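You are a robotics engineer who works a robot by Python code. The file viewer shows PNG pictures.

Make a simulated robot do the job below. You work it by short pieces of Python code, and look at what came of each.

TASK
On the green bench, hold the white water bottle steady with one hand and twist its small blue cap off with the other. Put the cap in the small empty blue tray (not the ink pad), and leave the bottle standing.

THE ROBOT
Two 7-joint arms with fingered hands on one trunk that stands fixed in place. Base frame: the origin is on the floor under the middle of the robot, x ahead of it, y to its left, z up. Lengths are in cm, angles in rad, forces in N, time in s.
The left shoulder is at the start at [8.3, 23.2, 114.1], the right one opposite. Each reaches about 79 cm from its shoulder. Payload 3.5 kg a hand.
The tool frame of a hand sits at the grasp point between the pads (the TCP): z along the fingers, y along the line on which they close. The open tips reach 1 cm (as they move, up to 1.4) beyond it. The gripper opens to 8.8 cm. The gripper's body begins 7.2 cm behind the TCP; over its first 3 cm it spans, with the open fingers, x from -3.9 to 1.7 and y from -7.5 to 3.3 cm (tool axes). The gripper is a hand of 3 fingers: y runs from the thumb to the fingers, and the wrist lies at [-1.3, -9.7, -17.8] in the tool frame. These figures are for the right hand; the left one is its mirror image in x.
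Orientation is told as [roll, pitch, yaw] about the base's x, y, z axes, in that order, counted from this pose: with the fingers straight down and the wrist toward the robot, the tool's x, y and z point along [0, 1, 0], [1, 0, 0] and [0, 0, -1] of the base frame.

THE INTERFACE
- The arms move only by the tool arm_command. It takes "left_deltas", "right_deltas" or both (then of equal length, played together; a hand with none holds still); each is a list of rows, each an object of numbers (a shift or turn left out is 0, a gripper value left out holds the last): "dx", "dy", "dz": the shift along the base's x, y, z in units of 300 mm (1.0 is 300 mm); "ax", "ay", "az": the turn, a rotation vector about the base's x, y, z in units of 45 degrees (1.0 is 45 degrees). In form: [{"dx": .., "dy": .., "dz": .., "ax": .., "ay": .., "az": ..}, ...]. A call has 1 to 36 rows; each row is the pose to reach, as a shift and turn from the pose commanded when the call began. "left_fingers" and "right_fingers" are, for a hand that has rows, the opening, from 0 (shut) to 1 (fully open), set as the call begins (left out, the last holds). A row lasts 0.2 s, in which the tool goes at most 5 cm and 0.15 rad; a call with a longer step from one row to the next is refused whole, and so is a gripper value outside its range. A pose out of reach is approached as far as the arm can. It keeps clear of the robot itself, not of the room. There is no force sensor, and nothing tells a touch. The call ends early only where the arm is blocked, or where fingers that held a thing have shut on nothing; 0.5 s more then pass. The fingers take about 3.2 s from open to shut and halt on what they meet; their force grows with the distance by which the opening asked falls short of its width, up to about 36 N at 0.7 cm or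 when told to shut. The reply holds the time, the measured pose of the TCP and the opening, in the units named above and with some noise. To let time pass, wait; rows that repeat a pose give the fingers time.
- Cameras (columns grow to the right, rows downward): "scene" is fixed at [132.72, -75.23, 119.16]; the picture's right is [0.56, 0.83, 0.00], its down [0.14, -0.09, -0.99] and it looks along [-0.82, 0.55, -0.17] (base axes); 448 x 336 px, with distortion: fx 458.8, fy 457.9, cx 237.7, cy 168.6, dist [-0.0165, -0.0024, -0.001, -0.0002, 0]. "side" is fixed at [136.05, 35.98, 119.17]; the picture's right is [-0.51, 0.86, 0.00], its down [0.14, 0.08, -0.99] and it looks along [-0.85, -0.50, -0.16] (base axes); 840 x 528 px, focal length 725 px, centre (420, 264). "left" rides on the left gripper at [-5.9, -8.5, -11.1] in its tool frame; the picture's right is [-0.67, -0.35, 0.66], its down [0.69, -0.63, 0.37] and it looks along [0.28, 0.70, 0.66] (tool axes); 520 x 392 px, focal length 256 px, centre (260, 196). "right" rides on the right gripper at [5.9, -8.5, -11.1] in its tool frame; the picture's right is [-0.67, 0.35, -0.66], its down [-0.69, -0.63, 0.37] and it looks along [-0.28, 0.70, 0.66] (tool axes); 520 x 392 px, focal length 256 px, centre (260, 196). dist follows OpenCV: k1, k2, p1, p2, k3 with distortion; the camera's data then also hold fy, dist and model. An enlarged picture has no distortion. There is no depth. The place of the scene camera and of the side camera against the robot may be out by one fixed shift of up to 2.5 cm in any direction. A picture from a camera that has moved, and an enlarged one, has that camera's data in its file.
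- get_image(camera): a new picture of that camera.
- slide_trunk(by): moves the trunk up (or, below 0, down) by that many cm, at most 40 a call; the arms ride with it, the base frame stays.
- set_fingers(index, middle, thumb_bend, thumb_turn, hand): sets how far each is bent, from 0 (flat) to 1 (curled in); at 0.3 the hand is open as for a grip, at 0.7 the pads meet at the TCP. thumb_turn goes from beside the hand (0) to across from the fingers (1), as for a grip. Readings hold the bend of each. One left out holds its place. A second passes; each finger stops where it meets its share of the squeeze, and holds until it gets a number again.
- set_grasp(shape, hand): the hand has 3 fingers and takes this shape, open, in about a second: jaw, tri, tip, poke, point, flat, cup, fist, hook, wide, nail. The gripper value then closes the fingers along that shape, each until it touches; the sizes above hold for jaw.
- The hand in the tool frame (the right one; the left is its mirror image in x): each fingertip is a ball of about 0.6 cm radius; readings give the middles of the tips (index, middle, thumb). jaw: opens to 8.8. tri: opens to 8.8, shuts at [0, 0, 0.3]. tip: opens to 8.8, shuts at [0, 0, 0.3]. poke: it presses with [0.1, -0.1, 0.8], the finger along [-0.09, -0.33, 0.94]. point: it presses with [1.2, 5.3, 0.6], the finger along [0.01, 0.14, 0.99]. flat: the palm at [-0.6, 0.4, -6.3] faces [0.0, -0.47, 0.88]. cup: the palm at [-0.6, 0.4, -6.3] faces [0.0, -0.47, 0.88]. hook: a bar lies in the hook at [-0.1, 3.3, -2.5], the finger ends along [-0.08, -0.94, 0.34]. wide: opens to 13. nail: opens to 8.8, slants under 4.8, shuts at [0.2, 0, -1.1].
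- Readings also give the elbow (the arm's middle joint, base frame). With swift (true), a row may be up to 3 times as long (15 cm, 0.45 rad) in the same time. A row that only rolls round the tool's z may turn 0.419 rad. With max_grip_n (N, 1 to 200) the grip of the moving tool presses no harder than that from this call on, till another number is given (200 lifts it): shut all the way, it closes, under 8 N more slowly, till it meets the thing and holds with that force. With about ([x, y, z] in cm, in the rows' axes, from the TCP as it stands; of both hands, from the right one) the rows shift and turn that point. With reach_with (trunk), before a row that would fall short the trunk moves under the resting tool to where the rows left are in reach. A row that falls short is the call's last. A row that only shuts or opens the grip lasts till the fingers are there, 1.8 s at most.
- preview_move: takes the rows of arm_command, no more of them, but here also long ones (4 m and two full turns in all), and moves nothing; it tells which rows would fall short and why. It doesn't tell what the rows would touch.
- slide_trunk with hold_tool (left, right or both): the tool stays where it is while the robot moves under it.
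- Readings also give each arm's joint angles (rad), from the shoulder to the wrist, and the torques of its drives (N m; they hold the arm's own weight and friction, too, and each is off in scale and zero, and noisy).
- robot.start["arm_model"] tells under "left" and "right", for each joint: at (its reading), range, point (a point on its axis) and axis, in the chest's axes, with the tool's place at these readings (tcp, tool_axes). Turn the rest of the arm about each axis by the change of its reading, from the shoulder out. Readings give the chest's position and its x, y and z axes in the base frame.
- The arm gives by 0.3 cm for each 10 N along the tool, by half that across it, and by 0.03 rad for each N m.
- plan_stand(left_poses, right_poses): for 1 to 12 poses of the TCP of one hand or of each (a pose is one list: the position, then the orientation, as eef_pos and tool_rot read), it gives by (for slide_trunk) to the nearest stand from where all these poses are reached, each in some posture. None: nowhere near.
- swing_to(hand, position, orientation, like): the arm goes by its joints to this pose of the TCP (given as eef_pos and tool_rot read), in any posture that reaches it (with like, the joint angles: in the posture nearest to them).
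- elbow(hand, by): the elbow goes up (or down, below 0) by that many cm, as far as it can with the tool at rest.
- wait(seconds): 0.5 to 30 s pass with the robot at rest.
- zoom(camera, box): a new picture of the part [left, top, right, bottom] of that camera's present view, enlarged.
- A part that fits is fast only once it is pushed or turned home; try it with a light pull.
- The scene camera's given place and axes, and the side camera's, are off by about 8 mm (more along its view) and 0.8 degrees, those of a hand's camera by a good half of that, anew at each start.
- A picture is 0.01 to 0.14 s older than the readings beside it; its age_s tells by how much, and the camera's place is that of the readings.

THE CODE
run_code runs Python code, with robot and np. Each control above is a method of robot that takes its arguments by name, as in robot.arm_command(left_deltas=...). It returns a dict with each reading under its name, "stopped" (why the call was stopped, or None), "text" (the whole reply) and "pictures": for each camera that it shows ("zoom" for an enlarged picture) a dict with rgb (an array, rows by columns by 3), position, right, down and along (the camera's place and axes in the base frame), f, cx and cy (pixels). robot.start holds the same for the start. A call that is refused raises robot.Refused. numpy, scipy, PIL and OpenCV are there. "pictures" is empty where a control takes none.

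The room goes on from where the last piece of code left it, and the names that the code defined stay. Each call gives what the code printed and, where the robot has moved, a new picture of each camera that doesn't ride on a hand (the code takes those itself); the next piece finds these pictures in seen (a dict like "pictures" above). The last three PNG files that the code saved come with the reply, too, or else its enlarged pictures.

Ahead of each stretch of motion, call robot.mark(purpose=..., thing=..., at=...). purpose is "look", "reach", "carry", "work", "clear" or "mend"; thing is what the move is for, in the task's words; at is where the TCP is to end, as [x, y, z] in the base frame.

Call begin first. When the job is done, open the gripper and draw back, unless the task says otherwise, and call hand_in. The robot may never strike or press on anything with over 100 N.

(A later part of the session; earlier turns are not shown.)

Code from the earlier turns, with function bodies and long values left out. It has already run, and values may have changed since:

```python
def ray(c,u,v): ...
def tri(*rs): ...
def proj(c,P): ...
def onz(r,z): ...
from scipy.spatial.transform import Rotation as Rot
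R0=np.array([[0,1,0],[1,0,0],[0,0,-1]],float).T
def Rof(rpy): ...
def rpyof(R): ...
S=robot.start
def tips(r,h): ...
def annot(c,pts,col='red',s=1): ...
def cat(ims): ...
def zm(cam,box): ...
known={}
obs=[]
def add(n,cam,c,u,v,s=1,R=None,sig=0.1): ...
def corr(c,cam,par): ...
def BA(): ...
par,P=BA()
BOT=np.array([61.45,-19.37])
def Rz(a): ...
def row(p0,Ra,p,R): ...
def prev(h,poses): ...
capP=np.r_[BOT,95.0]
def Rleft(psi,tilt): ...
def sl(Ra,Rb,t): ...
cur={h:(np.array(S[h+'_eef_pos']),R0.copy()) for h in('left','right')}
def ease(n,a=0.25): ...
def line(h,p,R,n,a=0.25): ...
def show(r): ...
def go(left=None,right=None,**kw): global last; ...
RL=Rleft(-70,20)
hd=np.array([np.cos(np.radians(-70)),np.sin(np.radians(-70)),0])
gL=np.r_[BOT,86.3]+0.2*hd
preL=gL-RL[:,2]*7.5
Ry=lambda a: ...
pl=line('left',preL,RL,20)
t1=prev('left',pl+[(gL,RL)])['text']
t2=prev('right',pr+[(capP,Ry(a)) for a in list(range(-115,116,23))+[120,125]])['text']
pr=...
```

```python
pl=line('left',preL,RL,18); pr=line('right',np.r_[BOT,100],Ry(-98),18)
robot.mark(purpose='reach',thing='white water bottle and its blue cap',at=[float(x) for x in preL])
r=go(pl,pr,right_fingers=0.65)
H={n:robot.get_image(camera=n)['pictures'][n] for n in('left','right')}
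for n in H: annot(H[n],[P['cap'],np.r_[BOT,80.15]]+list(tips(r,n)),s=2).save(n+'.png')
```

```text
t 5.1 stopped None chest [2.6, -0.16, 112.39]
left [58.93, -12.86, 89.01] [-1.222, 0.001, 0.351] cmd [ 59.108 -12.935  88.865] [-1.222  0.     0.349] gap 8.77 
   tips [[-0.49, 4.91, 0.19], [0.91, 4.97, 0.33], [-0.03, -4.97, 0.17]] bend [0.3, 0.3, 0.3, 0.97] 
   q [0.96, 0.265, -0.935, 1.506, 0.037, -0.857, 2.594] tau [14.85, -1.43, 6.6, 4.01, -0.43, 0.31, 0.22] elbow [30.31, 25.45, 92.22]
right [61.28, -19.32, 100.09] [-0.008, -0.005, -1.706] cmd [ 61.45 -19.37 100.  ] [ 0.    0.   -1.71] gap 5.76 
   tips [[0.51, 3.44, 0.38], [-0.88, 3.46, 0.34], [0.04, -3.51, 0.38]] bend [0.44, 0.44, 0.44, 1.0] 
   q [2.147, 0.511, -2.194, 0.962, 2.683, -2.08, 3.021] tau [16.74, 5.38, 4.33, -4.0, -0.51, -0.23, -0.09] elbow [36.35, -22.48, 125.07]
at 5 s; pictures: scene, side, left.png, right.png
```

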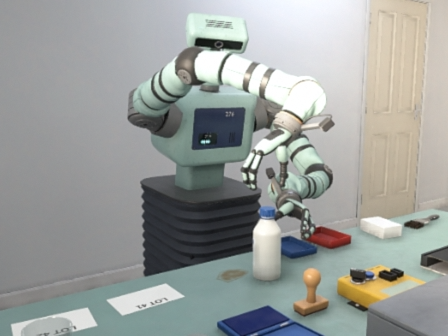

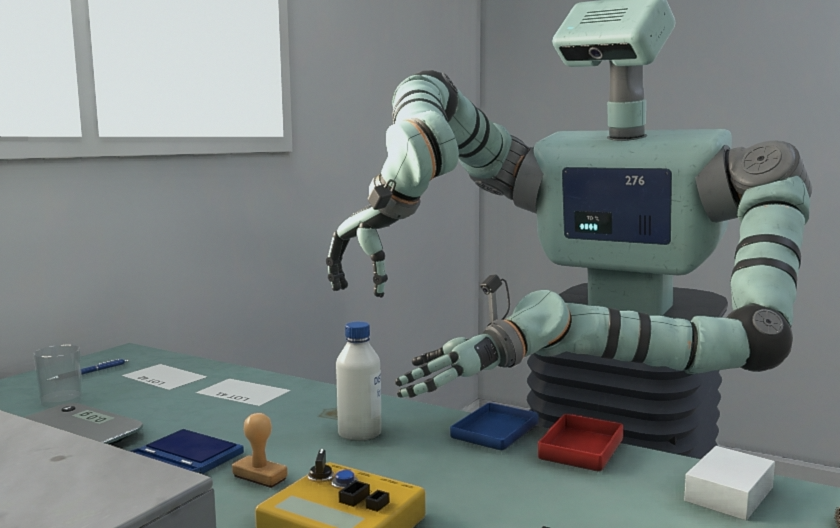

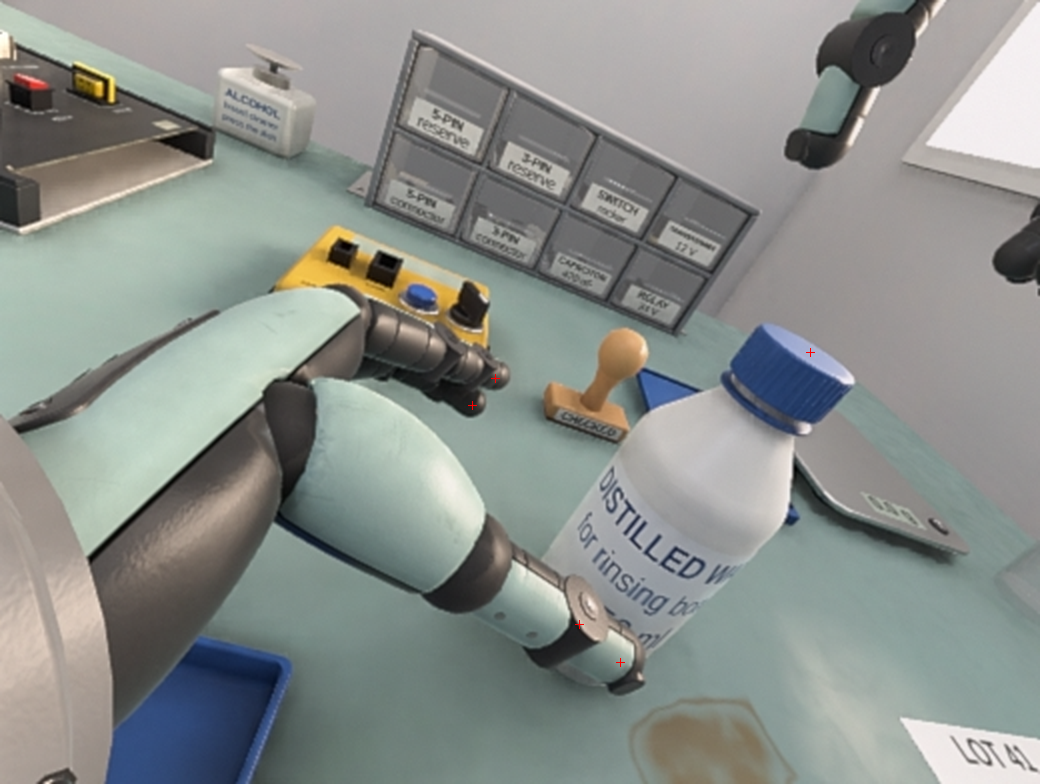

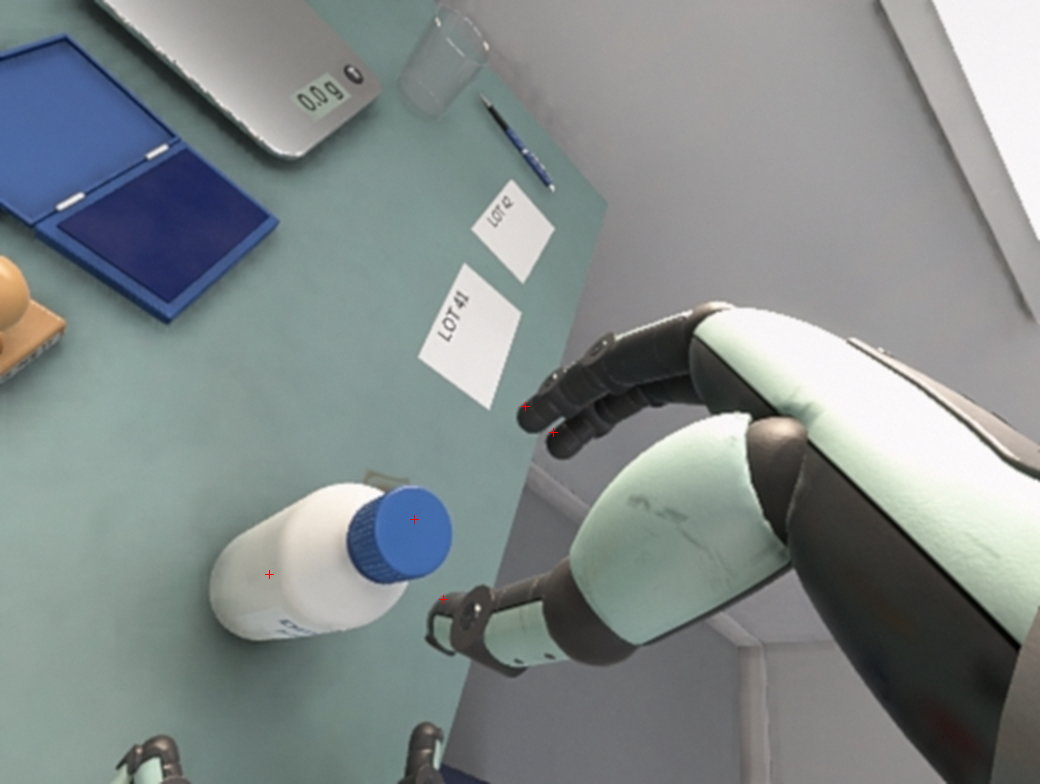

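```python
r1=last
zr2=zm('right',[160,190,320,340]); zl2=zm('left',[215,55,445,355]); zs2=zm('side',[310,270,450,405])
annot(zr2,[],s=2).save('a.png');annot(zl2,[],s=2).save('b.png');annot(corr(zs2,'side',par),list(tips(r1,'left'))+list(tips(r1,'right'))+[P['cap']]).save('c.png')
```

```text
at 5 s; pictures: a.png, b.png, c.png
```

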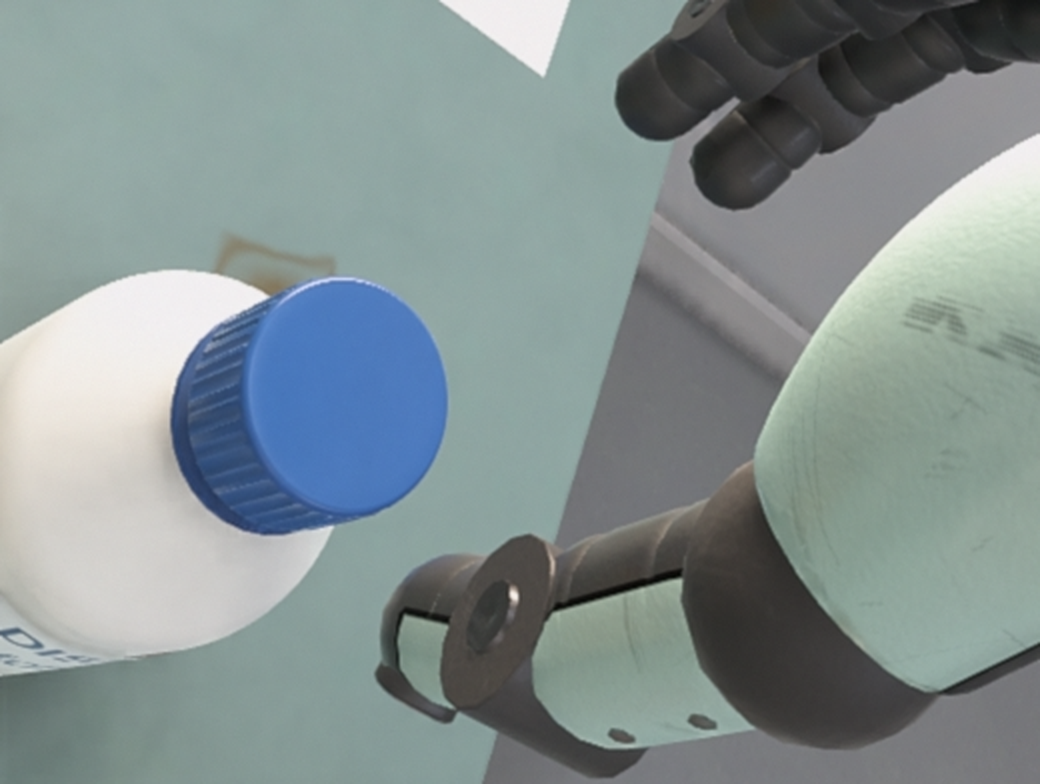

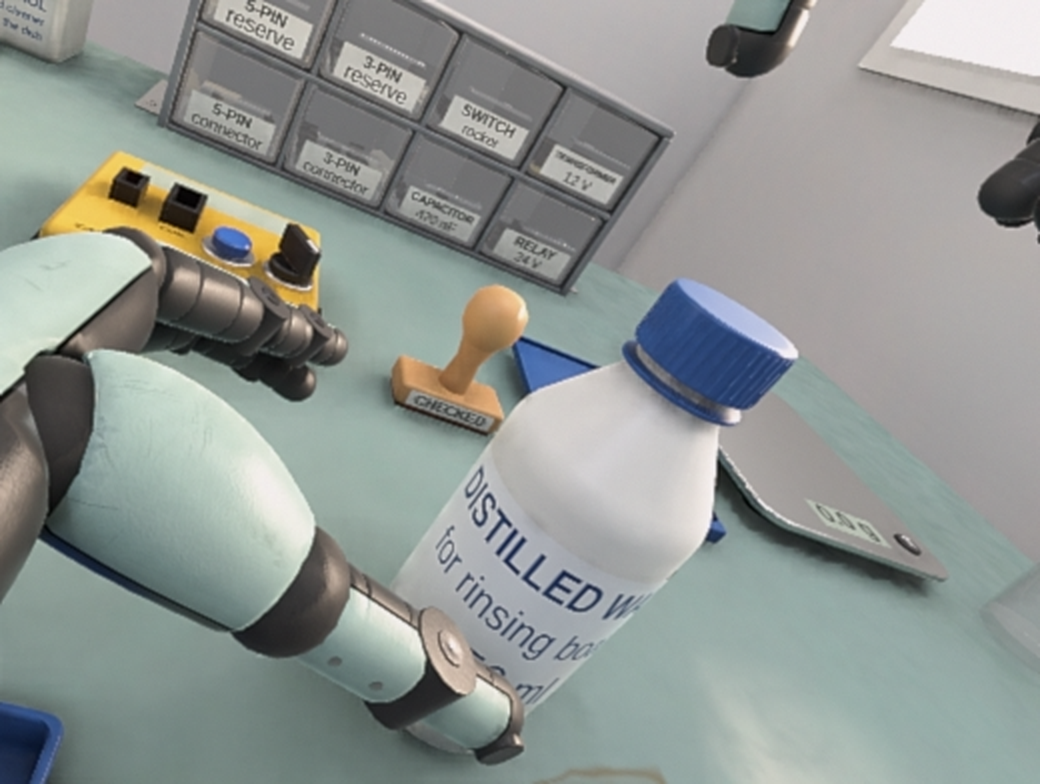

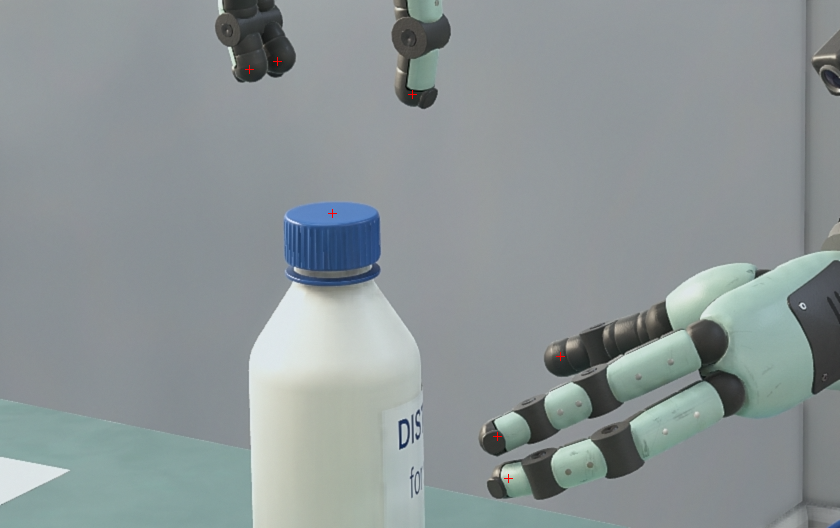

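```python
for h in('left','right'):
    for i,t in enumerate(tips(r1,h)): known[h+'b%d'%i]=t
add('cap','right',zr2,346,396,2,sig=.06);add('rightb0','right',zr2,660,97,2,sig=.06);add('rightb1','right',zr2,737,165,2,sig=.06);add('rightb2','right',zr2,445,617,2)
add('cap','left',zl2,737,319,2,sig=.06);add('leftb0','left',zl2,328,346,2);add('leftb1','left',zl2,296,381,2);add('rightb2','left',zl2,755,42,2);add('stamp','left',zl2,495,317,2,sig=.2)
for n,p in (('rightb0',(277,61)),('rightb1',(249,66)),('rightb2',(412,90)),('leftb2',(561,357)),('leftb0',(497,437))): add(n,'side',zs2,*p)
par,P=BA();print(par)
```

```text
cost 116.51023687635194 max 9.677942682962371
bFL [56.965 -0.401 81.68 ] [0.103 0.081 0.094]
bFR [56.638 -7.906 81.654] [0.103 0.079 0.091]
bNL [46.505  0.13  81.68 ] [0.112 0.084 0.104]
cap [ 61.497 -19.354  95.083] [0.059 0.056 0.052]
rFL [56.64  12.013 82.269] [0.111 0.09  0.1  ]
rFR [56.936  4.478 82.256] [0.105 0.083 0.095]
rNL [46.086 11.687 82.305] [0.178 0.109 0.119]
rNR [46.424  4.092 82.28 ] [0.113 0.087 0.106]
stamp [ 77.824 -21.888  86.349] [0.146 0.111 0.118]
{'side': (array([-0.078, -0.028,  0.401]), array([-0.007,  0.002,  0.003])), 'scene': (array([ 0.128,  0.087, -0.745]), array([ 0.   ,  0.002, -0.003])), 'left': (array([-0.1  ,  0.068,  0.057]), array([-0.001,  0.005, -0.003])), 'right': (array([-0.186, -0.281,  0.44 ]), array([ 0.001, -0.004, -0.006])), 'shift': array([ 1.137, -1.111, -0.167])}
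at 5 s; pictures: none, as the robot has not moved
```

```python
def resid(th=0.1):
    for n,cam,c,u,v,_,sig in obs:
        cc=corr(c,cam,par);d=(P[n]-cc['position'])@cc['along'];e=(proj(cc,P[n])-[u,v])*d/cc['f']
        if np.abs(e).max()>th: print(n,cam,e)
resid()
for c in (zl2,H['left'],zr2,H['right']): print({a:b for a,b in c.items() if a!='rgb'})
for h,o in(('left',[-5.9,-8.5,-11.1]),('right',[5.9,-8.5,-11.1])): print(np.array(r1[h+'_eef_pos'])+Rof(r1[h+'_tool_rot'])@o)
annot(corr(zl2,'left',par),list(tips(r1,'left'))+list(tips(r1,'right'))+[P['cap'],P['stamp'],P['bFR']],s=2).save('a.png')
```

```text
left1 side [ 0.03  -0.119]
left1 scene [-0.118 -0.033]
cap scene [0.028 0.104]
stamp right [-0.134  0.054]
stamp left [ 0.004 -0.137]
rightb2 left [-0.038  0.114]
stamp left [-0.044 -0.12 ]
rightb0 side [-0.95   0.252]
rightb1 side [ 0.968 -0.19 ]
rightb2 side [0.002 0.104]
{'position': array([48.24, -7.87, 98.36]), 'right': array([-0.036, -0.913,  0.406]), 'down': array([-0.553, -0.32 , -0.769]), 'along': array([ 0.832, -0.252, -0.494]), 'f': 334.7, 'cx': 180.3, 'cy': 184.2, 'age_s': 0.033}
{'position': array([48.24, -7.87, 98.36]), 'right': array([-0.036, -0.913,  0.406]), 'down': array([-0.553, -0.32 , -0.769]), 'along': array([ 0.832, -0.252, -0.494]), 'f': 256.1, 'cx': 260.0, 'cy': 196.0, 'age_s': 0.033}
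{'position': array([ 68.45, -11.7 , 111.27]), 'right': array([-0.706, -0.253,  0.662]), 'down': array([-0.596,  0.716, -0.363]), 'along': array([-0.382, -0.651, -0.656]), 'f': 669.3, 'cx': 312.3, 'cy': 15.7, 'age_s': 0.024}
{'position': array([ 68.45, -11.7 , 111.27]), 'right': array([-0.706, -0.253,  0.662]), 'down': array([-0.596,  0.716, -0.363]), 'along': array([-0.382, -0.651, -0.656]), 'f': 256.1, 'cx': 260.0, 'cy': 196.0, 'age_s': 0.024}
[48.064 -7.877 98.357]
[ 68.367 -11.65  111.1  ]
at 5 s; pictures: a.png
```

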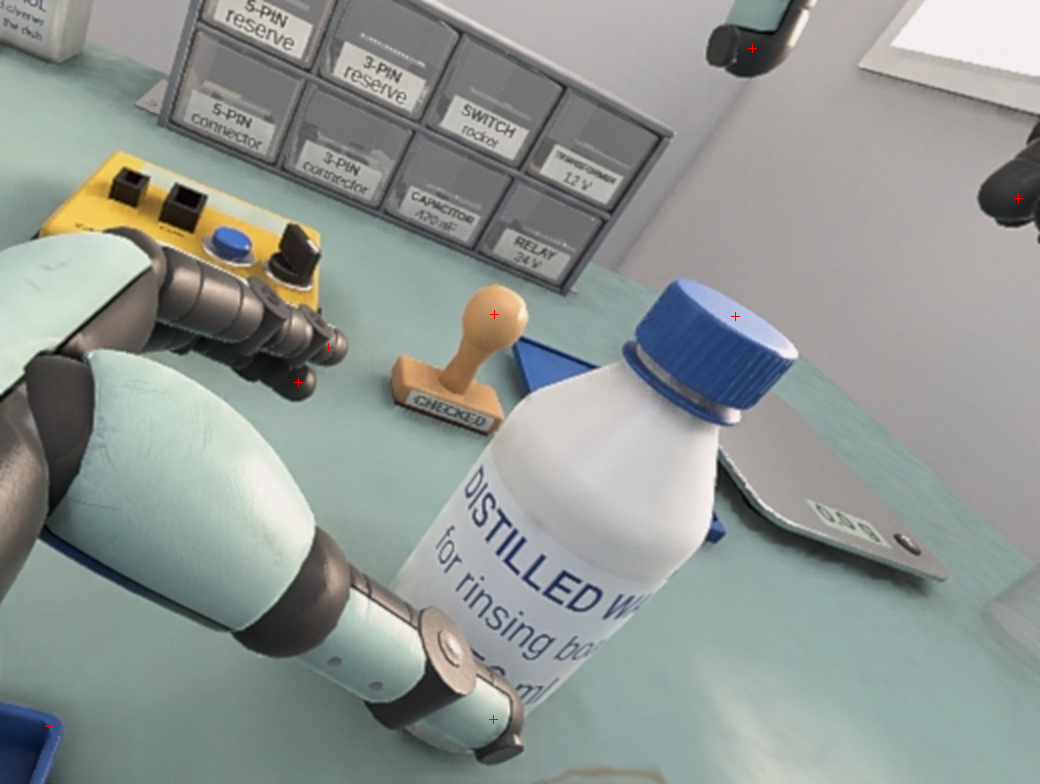

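```python
obs=[(({'rightb0':'rightb1','rightb1':'rightb0'}.get(o[0],o[0]),)+o[1:]) if o[1]=='side' else o for o in obs]
par,P=BA()
BOT=P['cap'][:2].copy()
gL=np.r_[BOT,86.3]+0.1*hd+[0.1,0,0]
robot.mark(purpose='reach',thing='white water bottle',at=[float(x) for x in gL])
r=go(left=line('left',gL,RL,7,0.35))
if not r['stopped']:
    r=go(left=[cur['left']],left_fingers=0)
def look(extra=[]):
    global V
    V={'side':corr(zm('side',[300,300,430,445]),'side',par),'scene':corr(zm('scene',[225,195,315,285]),'scene',par),'left':corr(robot.get_image(camera='left')['pictures']['left'],'left',par)}
    pts=[P['cap']]+extra
    annot(V['side'],pts).save('a.png');annot(V['scene'],pts,s=2).save('b.png');annot(V['left'],pts,s=2).save('c.png')
look()
```

```text
cost 19.926299312153617 max 1.3233953311075934
bFL [56.965 -0.399 81.675] [0.103 0.081 0.094]
bFR [56.64  -7.905 81.649] [0.103 0.079 0.091]
bNL [46.505  0.131 81.673] [0.112 0.084 0.104]
cap [ 61.498 -19.355  95.083] [0.059 0.056 0.052]
rFL [56.64  12.018 82.264] [0.111 0.09  0.1  ]
rFR [56.936  4.481 82.251] [0.105 0.083 0.095]
rNL [46.084 11.691 82.298] [0.178 0.109 0.119]
rNR [46.424  4.094 82.274] [0.113 0.087 0.106]
stamp [ 77.827 -21.888  86.348] [0.146 0.111 0.118]
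t 7.0 stopped None chest [2.6, -0.19, 112.42]
left [61.54, -19.38, 86.33] [-1.222, 0.001, 0.351] cmd [ 61.632 -19.449  86.3  ] [-1.222  0.     0.349] gap 8.77 
   tips [[-0.49, 4.91, 0.19], [0.91, 4.97, 0.33], [-0.03, -4.97, 0.17]] bend [0.3, 0.3, 0.3, 0.97] 
   q [1.061, 0.033, -0.937, 1.107, -0.147, -0.691, 2.658] tau [16.28, -3.73, 5.88, 4.31, -0.41, 0.29, 0.27] elbow [30.88, 17.72, 93.52]
right [61.3, -19.36, 100.1] [-0.008, -0.004, -1.706] cmd [ 61.45 -19.37 100.  ] [ 0.    0.   -1.71] gap 5.76 
   tips [[0.51, 3.44, 0.38], [-0.88, 3.46, 0.34], [0.04, -3.51, 0.38]] bend [0.44, 0.44, 0.44, 1.0] 
   q [2.145, 0.511, -2.194, 0.96, 2.683, -2.08, 3.021] tau [16.66, 5.41, 4.04, -4.15, -0.45, -0.2, -0.08] elbow [36.35, -22.48, 125.07]
t 9.1 stopped None chest [2.58, -0.2, 112.43]
left [61.57, -19.41, 86.36] [-1.22, -0.001, 0.351] cmd [ 61.632 -19.449  86.3  ] [-1.222  0.     0.349] gap 4.2 
   tips [[-0.54, 3.07, 0.31], [1.08, 3.24, 0.28], [-0.09, -3.02, 0.3]] bend [0.47, 0.47, 0.55, 0.99] 
   q [1.063, 0.031, -0.937, 1.103, -0.145, -0.689, 2.658] tau [15.49, -2.36, 5.27, 3.72, -0.29, 0.29, 0.2] elbow [30.47, 17.63, 93.49]
right [61.29, -19.36, 100.1] [-0.007, -0.005, -1.708] cmd [ 61.45 -19.37 100.  ] [ 0.    0.   -1.71] gap 5.76 
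   tips [[0.51, 3.44, 0.38], [-0.88, 3.46, 0.34], [0.04, -3.51, 0.38]] bend [0.44, 0.44, 0.44, 1.0] 
   q [2.145, 0.511, -2.194, 0.96, 2.683, -2.08, 3.021] tau [16.23, 4.58, 3.81, -4.02, -0.48, -0.17, -0.09] elbow [36.35, -22.48, 125.07]
at 9 s; pictures: scene, side, a.png, b.png, c.png
```

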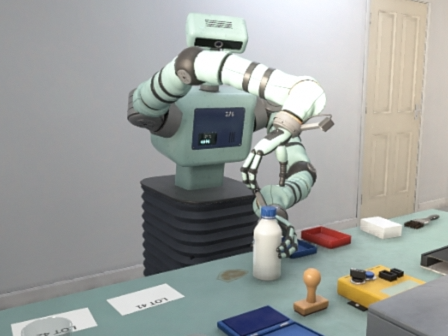

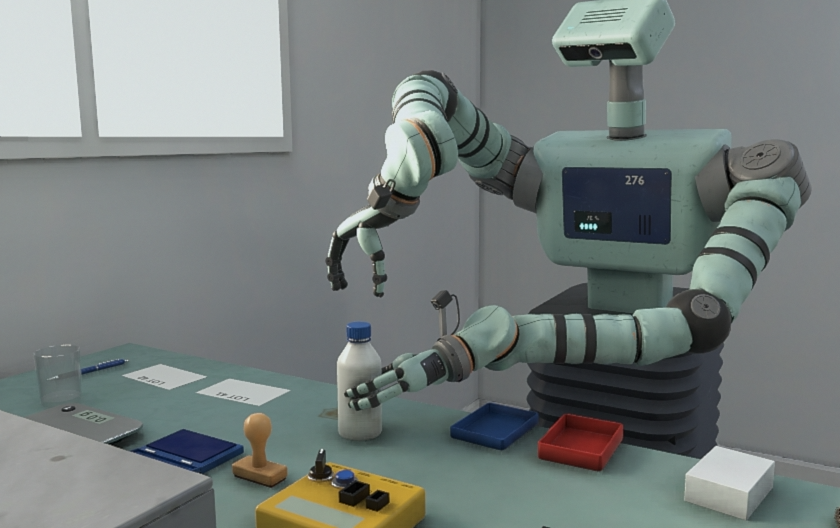

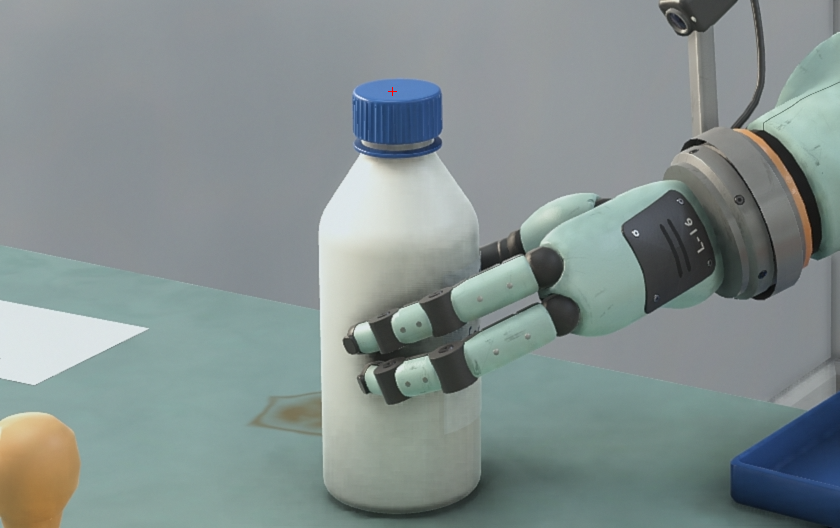

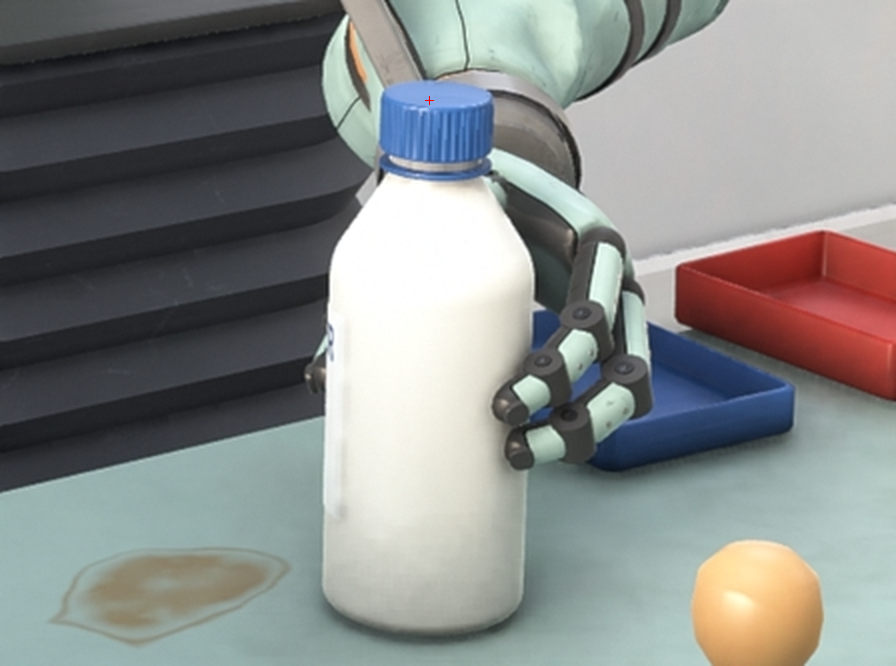

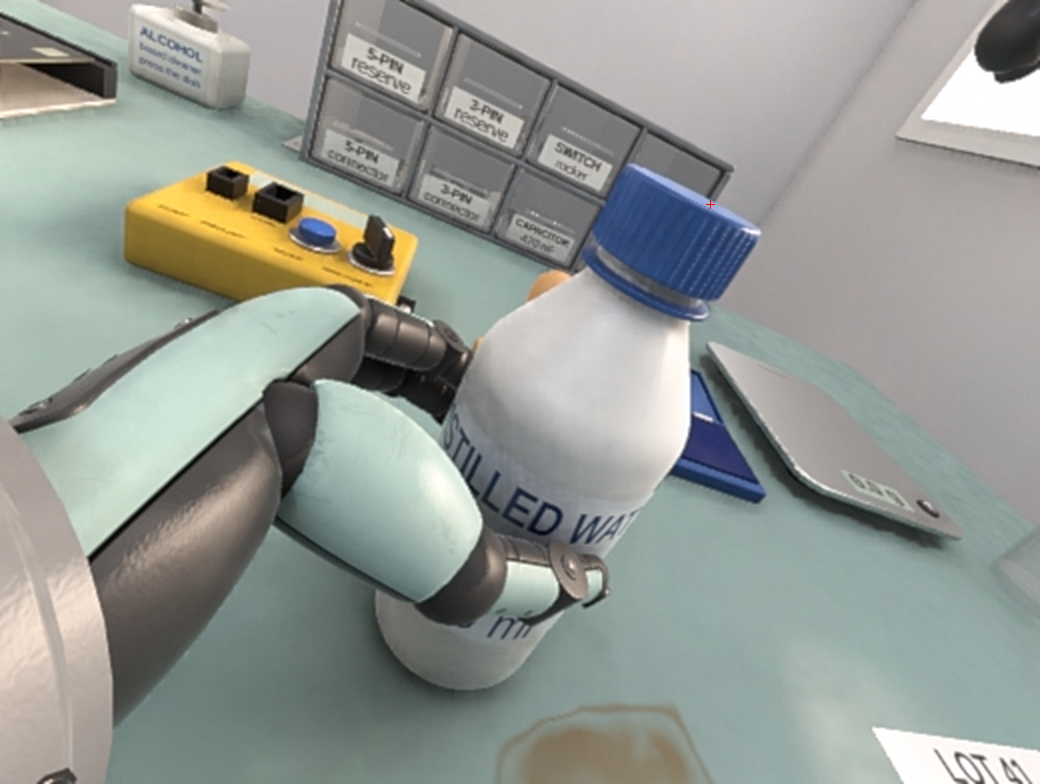

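```python
zr3=corr(zm('right',[160,190,320,340]),'right',par)
c2,e=tri(ray(V['side'],397.5,90),ray(V['scene'],437/2,97/2),ray(V['left'],696/2,197/2));print(c2,e)
th=np.linspace(0,2*np.pi,13)
circ=lambda c,r:[np.array(c)+[r*np.cos(t),r*np.sin(t),0] for t in th]
annot(zr3,[c2]+circ(c2,1.6),s=2).save('a.png')
print(tri(ray(V['side'],398,145),ray(V['scene'],436/2,166/2)))
print(tri(ray(V['side'],402,485),ray(V['scene'],423/2,595/2)))
# cap lower edge, front of side view
dv=(V['side']['position']-c2);dv[2]=0;dv/=np.linalg.norm(dv)
for dz in (0,-1.5,-1.6,-1.7): print(dz,proj(V['side'],c2+1.6*dv+[0,0,dz]))
```

```text
[ 61.539 -19.069  95.136] [0.052205050449681774, 0.039351580771258665, 0.08375118574022596]
(array([ 61.545, -19.115,  93.145]), [0.008123481087299333, 0.008123481087308143])
(array([ 61.436, -19.249,  80.211]), [0.09219096332590519, 0.09219096332590697])
0 [398.291 102.427]
-1.5 [398.998 143.533]
-1.6 [399.045 146.265]
-1.7 [399.092 148.997]
at 9 s; pictures: a.png
```

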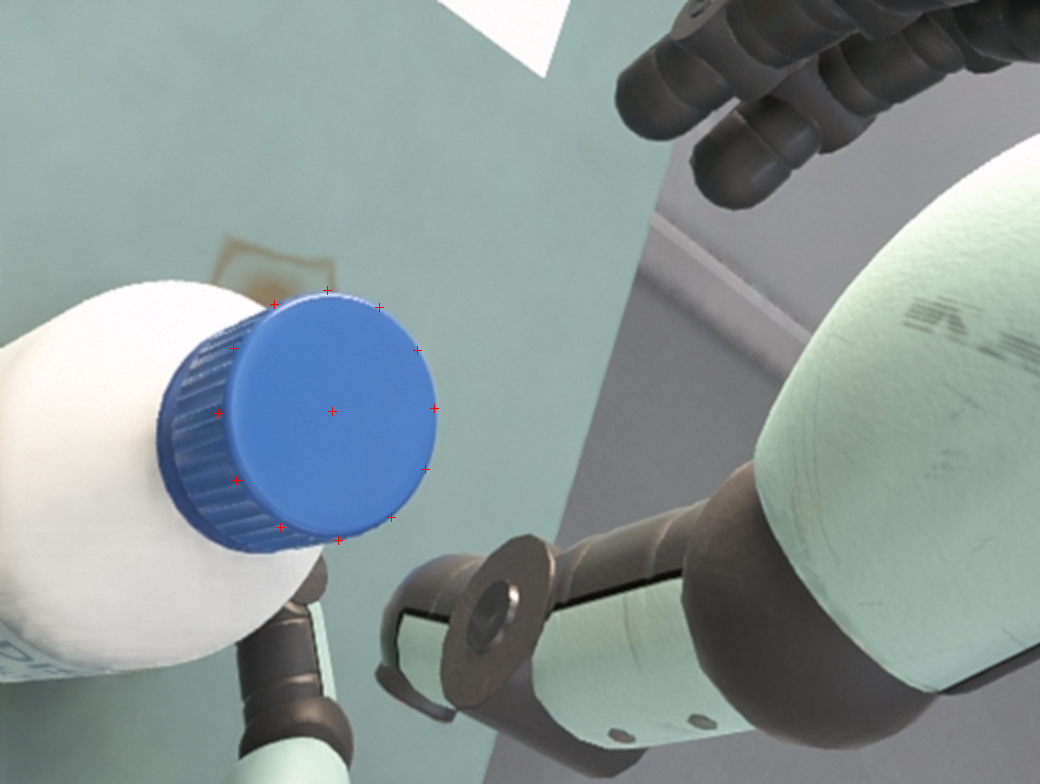

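```python
CAP=np.array([61.54,-19.08]); offR=np.array([0.1,0,-0.07])
def capPose(a,z):
    R=Ry(a); return (np.r_[CAP,z]+offR+R@np.array([0.1,0,0]),R)
p,R=capPose(-98,94.68)
robot.mark(purpose='reach',thing='small blue cap',at=[float(x) for x in p])
r=go(right=line('right',p,R,6,0.35))
if not r['stopped'] and np.linalg.norm(np.array(r['right_eef_pos'])-(p-offR))<0.3:
    r=go(right=[cur['right']],right_fingers=0)
look()
```

```text
t 10.8 stopped None chest [2.58, -0.2, 112.42]
left [61.56, -19.4, 86.34] [-1.22, -0.001, 0.351] cmd [ 61.632 -19.449  86.3  ] [-1.222  0.     0.349] gap 4.07 
   tips [[-0.54, 3.07, 0.31], [0.91, 3.27, 0.29], [-0.09, -3.02, 0.3]] bend [0.47, 0.47, 0.55, 0.99] 
   q [1.063, 0.031, -0.937, 1.103, -0.145, -0.691, 2.656] tau [15.31, -3.3, 5.83, 3.82, -0.31, 0.23, 0.27] elbow [30.47, 17.63, 93.49]
right [61.48, -18.92, 94.97] [-0.006, -0.006, -1.706] cmd [ 61.739 -19.094  94.61 ] [ 0.    0.   -1.71] gap 5.76 
   tips [[0.51, 3.44, 0.38], [-0.88, 3.46, 0.34], [0.04, -3.51, 0.38]] bend [0.44, 0.44, 0.44, 1.0] 
   q [2.051, 0.471, -2.189, 0.944, 2.601, -1.984, 3.019] tau [17.57, 6.09, 4.07, -3.71, -0.49, -0.22, -0.05] elbow [37.7, -22.42, 122.0]
at 11 s; pictures: scene, side, a.png, b.png, c.png
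```

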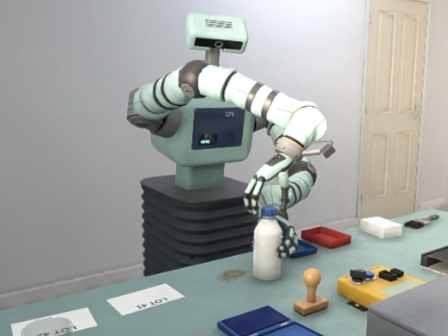

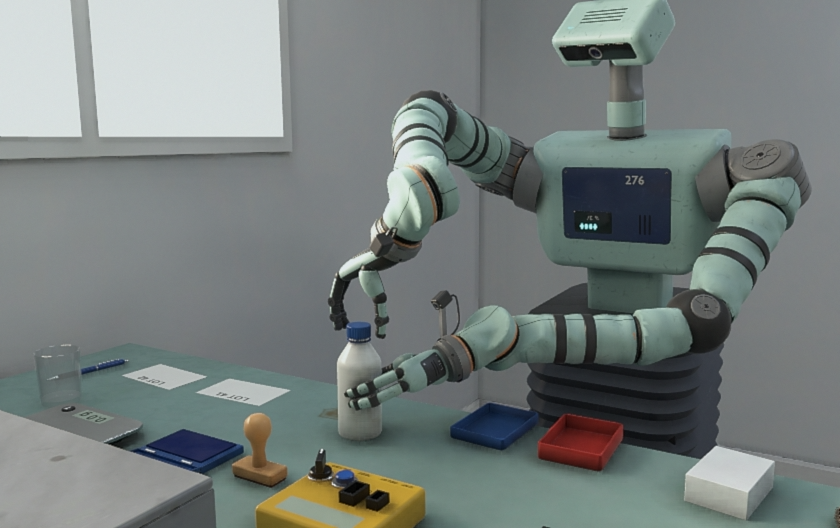

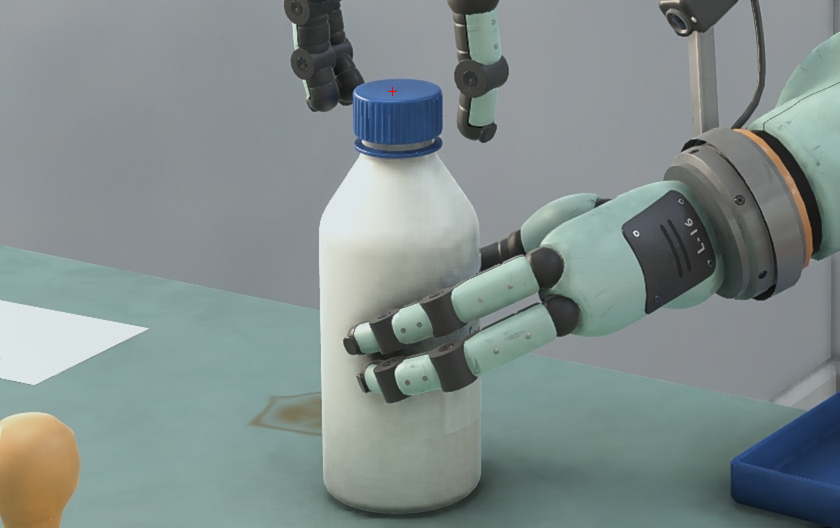

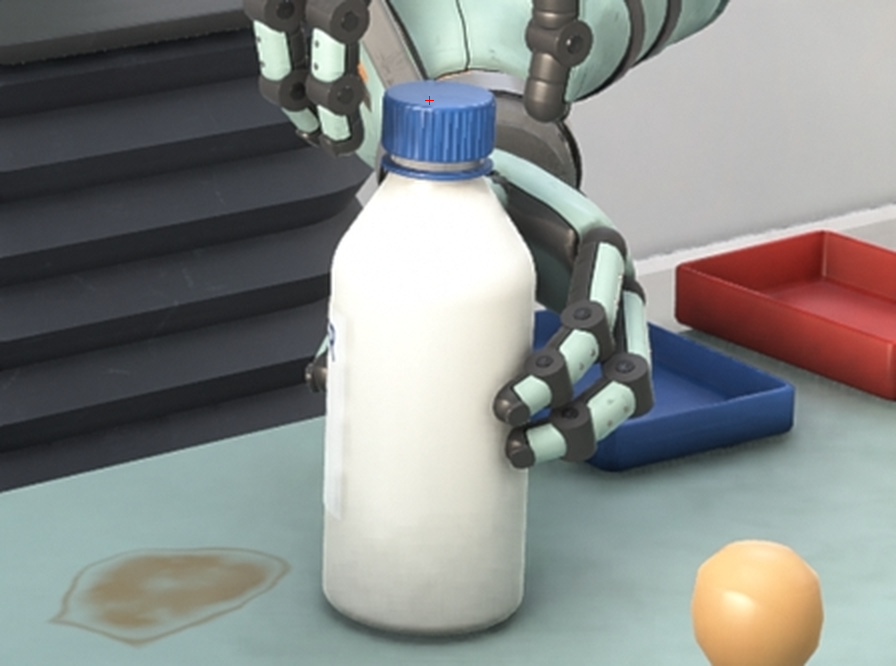

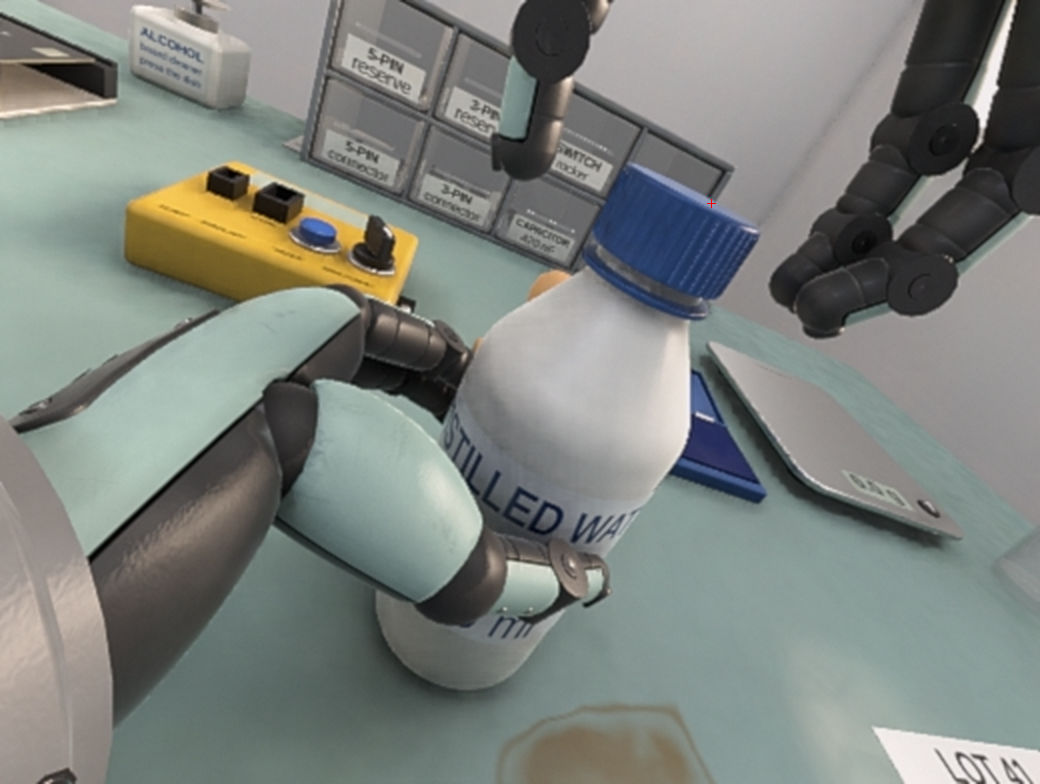

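```python
def cmdpose(h,r=None):
    r=r or last
    out=[]
    for e in np.linspace(-.04,.04,5):
        t=robot.preview_move(**{h+'_deltas':[dict(dx=e/30,dy=e/30,dz=e/30)]})
        k=[k for k in t if 'fingertips at' in k][0]
        out.append((np.array(t[k])-e-np.array(r[h+'_fingertips'])@cur[h][1].T).mean(0))
    return np.mean(out,0)
print(cmdpose('right'),cur['right'][0]);print(cmdpose('left'),cur['left'][0])
g=robot.get_image(camera='right');print(g['text'])
print(prev('right',[capPose(a,94.7) for a in np.linspace(-90,80,18)])['text'])
```

```text
[ 61.593 -18.983  94.853] [ 61.739 -19.094  94.61 ]
[ 61.528 -19.324  86.424] [ 61.632 -19.449  86.3  ]
taken
every row is in reach
right fingertips at the last pose, as now bent (base frame): [[61.5, -15.5, 94.4], [62.9, -15.7, 94.5], [60.8, -22.4, 94.5]]
at 11 s; pictures: scene, side
```

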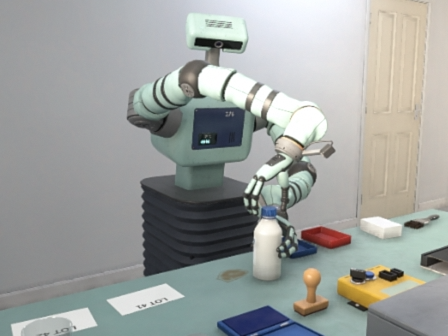

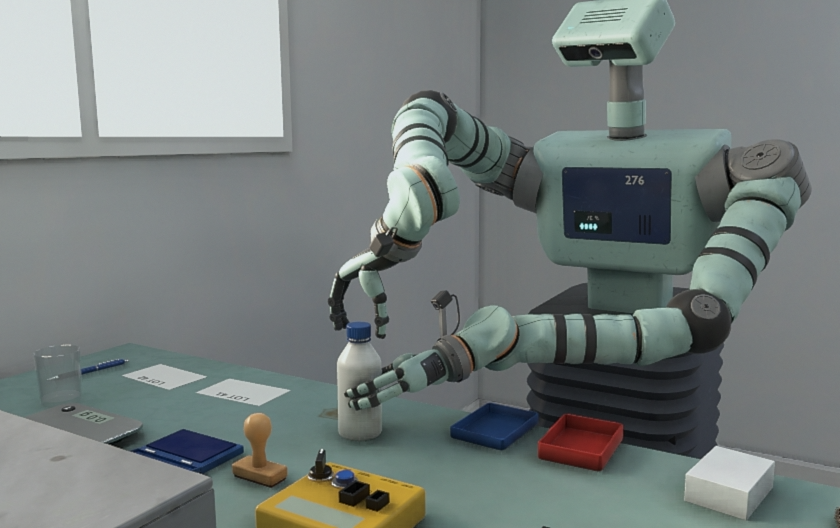

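```python
cur['right']=(cmdpose('right'),cur['right'][1]); cur['left']=(cmdpose('left'),cur['left'][1])
offR=np.array([0.04,0,-0.04]); CAP=np.array([61.55,-19.06])
p,R=capPose(-97,94.68)
robot.mark(purpose='reach',thing='small blue cap',at=[float(x) for x in p])
r=go(right=[(p,R)]*6,right_fingers=0)
print(cmdpose('right'))
look()
```

```text
t 12.5 stopped None chest [2.57, -0.2, 112.42]
left [61.55, -19.37, 86.37] [-1.22, 0.001, 0.351] cmd [ 61.528 -19.324  86.424] [-1.222  0.     0.349] gap 4.07 
   tips [[-0.54, 3.07, 0.31], [0.91, 3.27, 0.29], [-0.02, -2.96, 0.26]] bend [0.48, 0.46, 0.55, 1.0] 
   q [1.063, 0.033, -0.937, 1.107, -0.141, -0.691, 2.656] tau [14.18, -2.5, 5.39, 3.58, -0.3, 0.17, 0.24] elbow [30.82, 17.82, 93.67]
right [61.75, -19.17, 94.69] [-0.001, -0.001, -1.694] cmd [ 61.689 -19.072  94.64 ] [ 0.     0.    -1.693] gap 2.5 
   tips [[0.49, 1.76, 0.32], [-0.96, 1.83, 0.35], [0.05, -1.91, 0.22]] bend [0.6, 0.6, 0.58, 1.0] 
   q [2.047, 0.476, -2.185, 0.953, 2.576, -1.965, 3.004] tau [16.86, 4.64, 4.51, -3.8, -0.25, -0.22, -0.15] elbow [37.36, -22.49, 122.18]
[ 61.687 -19.041  94.637]
at 12 s; pictures: scene, side, a.png, b.png, c.png
```

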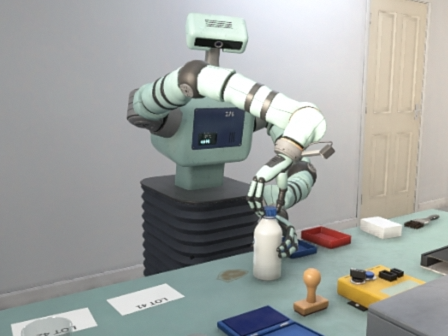

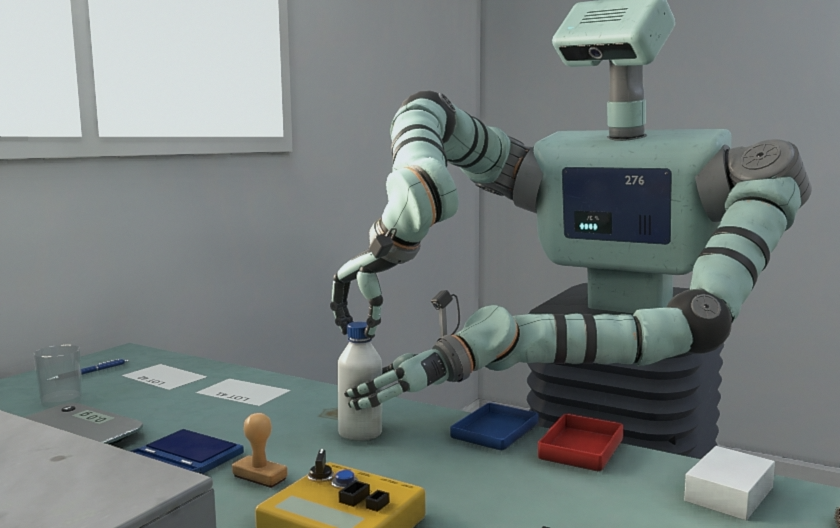

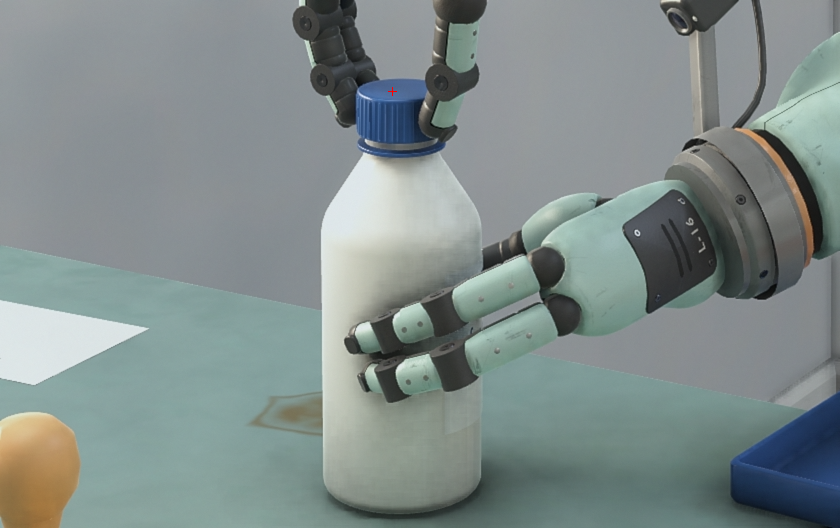

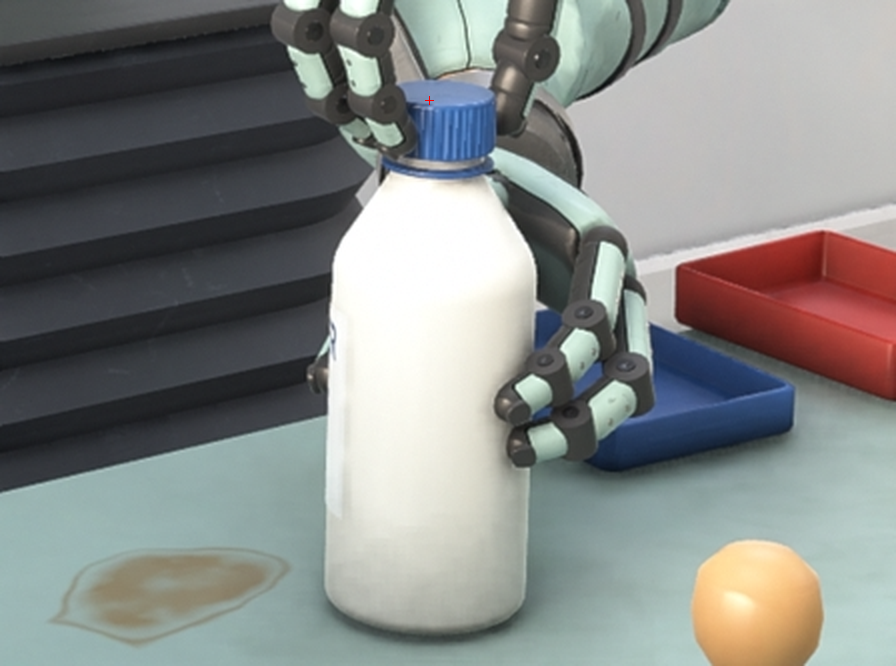

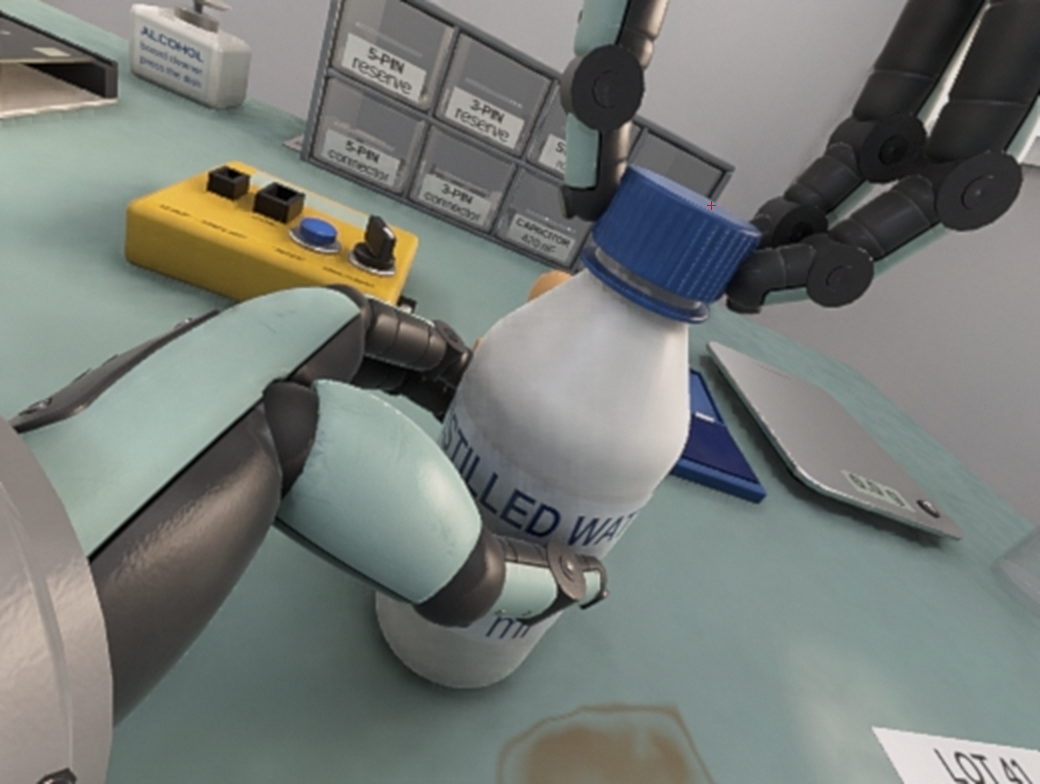

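```python
V0=dict(V)
PITCH=0.3
def twist(a0,a1,z0,n,a=0.15): return [capPose(a0+(a1-a0)*t,z0+PITCH*(a1-a0)*t/360) for t in ease(n,a)]
ps=twist(-97,-17,94.68,12)
robot.mark(purpose='work',thing='small blue cap',at=[float(x) for x in ps[-1][0]])
r=go(right=ps)
print(cmdpose('right'))
look()
```

```text
t 16.2 stopped stopped in row 12 (right hand): the held thing left the tool; the commanded pose is now the measured one chest [2.47, -0.12, 112.4]
left [61.27, -19.59, 86.48] [-1.219, -0.02, 0.344] cmd [ 61.528 -19.324  86.424] [-1.222  0.     0.349] gap 4.0 
   tips [[-0.63, 2.88, 0.21], [0.75, 3.09, 0.28], [0.05, -3.24, 0.28]] bend [0.49, 0.48, 0.55, 1.0] 
   q [1.061, 0.028, -0.941, 1.098, -0.169, -0.679, 2.656] tau [17.01, -1.5, 8.04, 3.49, -0.3, 0.06, 0.8] elbow [30.46, 17.74, 93.64]
right [61.9, -18.72, 94.99] [0.0, -0.008, -0.281] cmd [ 61.619 -18.964  94.707] [ 0.     0.    -0.297] gap 0.07 
   tips [[0.45, -0.42, -0.11], [-0.96, 1.27, 0.34], [-0.22, 1.11, -0.53]] bend [0.74, 0.63, 0.78, 1.0] 
   q [1.983, 0.984, -1.902, 1.662, 1.525, -1.192, 1.89] tau [13.35, 4.92, 5.99, -1.64, -0.12, -0.28, -0.15] elbow [33.55, -36.85, 123.96]
time_s: 16.2
left_eef_pos: [61.27, -19.59, 86.48]
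left_tool_rot: [-1.219, -0.02, 0.344]
left_finger_gap: 4.0
left_shape: jaw
left_bend: [0.49, 0.48, 0.55, 1.0]
left_fingertips: [[-0.63, 2.88, 0.21], [0.75, 3.09, 0.28], [0.05, -3.24, 0.28]]
left_joint angles: [1.061, 0.028, -0.941, 1.098, -0.169, -0.679, 2.656]
left_joint torques: [17.01, -1.5, 8.04, 3.49, -0.3, 0.06, 0.8]
left_elbow: [30.46, 17.74, 93.64]
right_eef_pos: [61.9, -18.72, 94.99]
right_tool_rot: [0.0, -0.008, -0.281]
right_finger_gap: 0.07
right_shape: jaw
right_bend: [0.74, 0.63, 0.78, 1.0]
right_fingertips: [[0.45, -0.42, -0.11], [-0.96, 1.27, 0.34], [-0.22, 1.11, -0.53]]
right_joint angles: [1.983, 0.984, -1.902, 1.662, 1.525, -1.192, 1.89]
right_joint torques: [13.35, 4.92, 5.99, -1.64, -0.12, -0.28, -0.15]
right_elbow: [33.55, -36.85, 123.96]
right joints allow a turn about the tool's z of: [1.571, -2.269]
trunk travel left (down, up): [-20.3, 25.2]
chest position: [2.47, -0.12, 112.4]
chest axes: [[0.9852, 0.0001, -0.1711], [0.0, 1.0, 0.001], [0.1711, -0.001, 0.9852]]
stopped in row 12 (right hand): the held thing left the tool; the commanded pose is now the measured one
[ 61.76 -18.83  94.82]
at 16 s; pictures: scene, side, a.png, b.png, c.png
```

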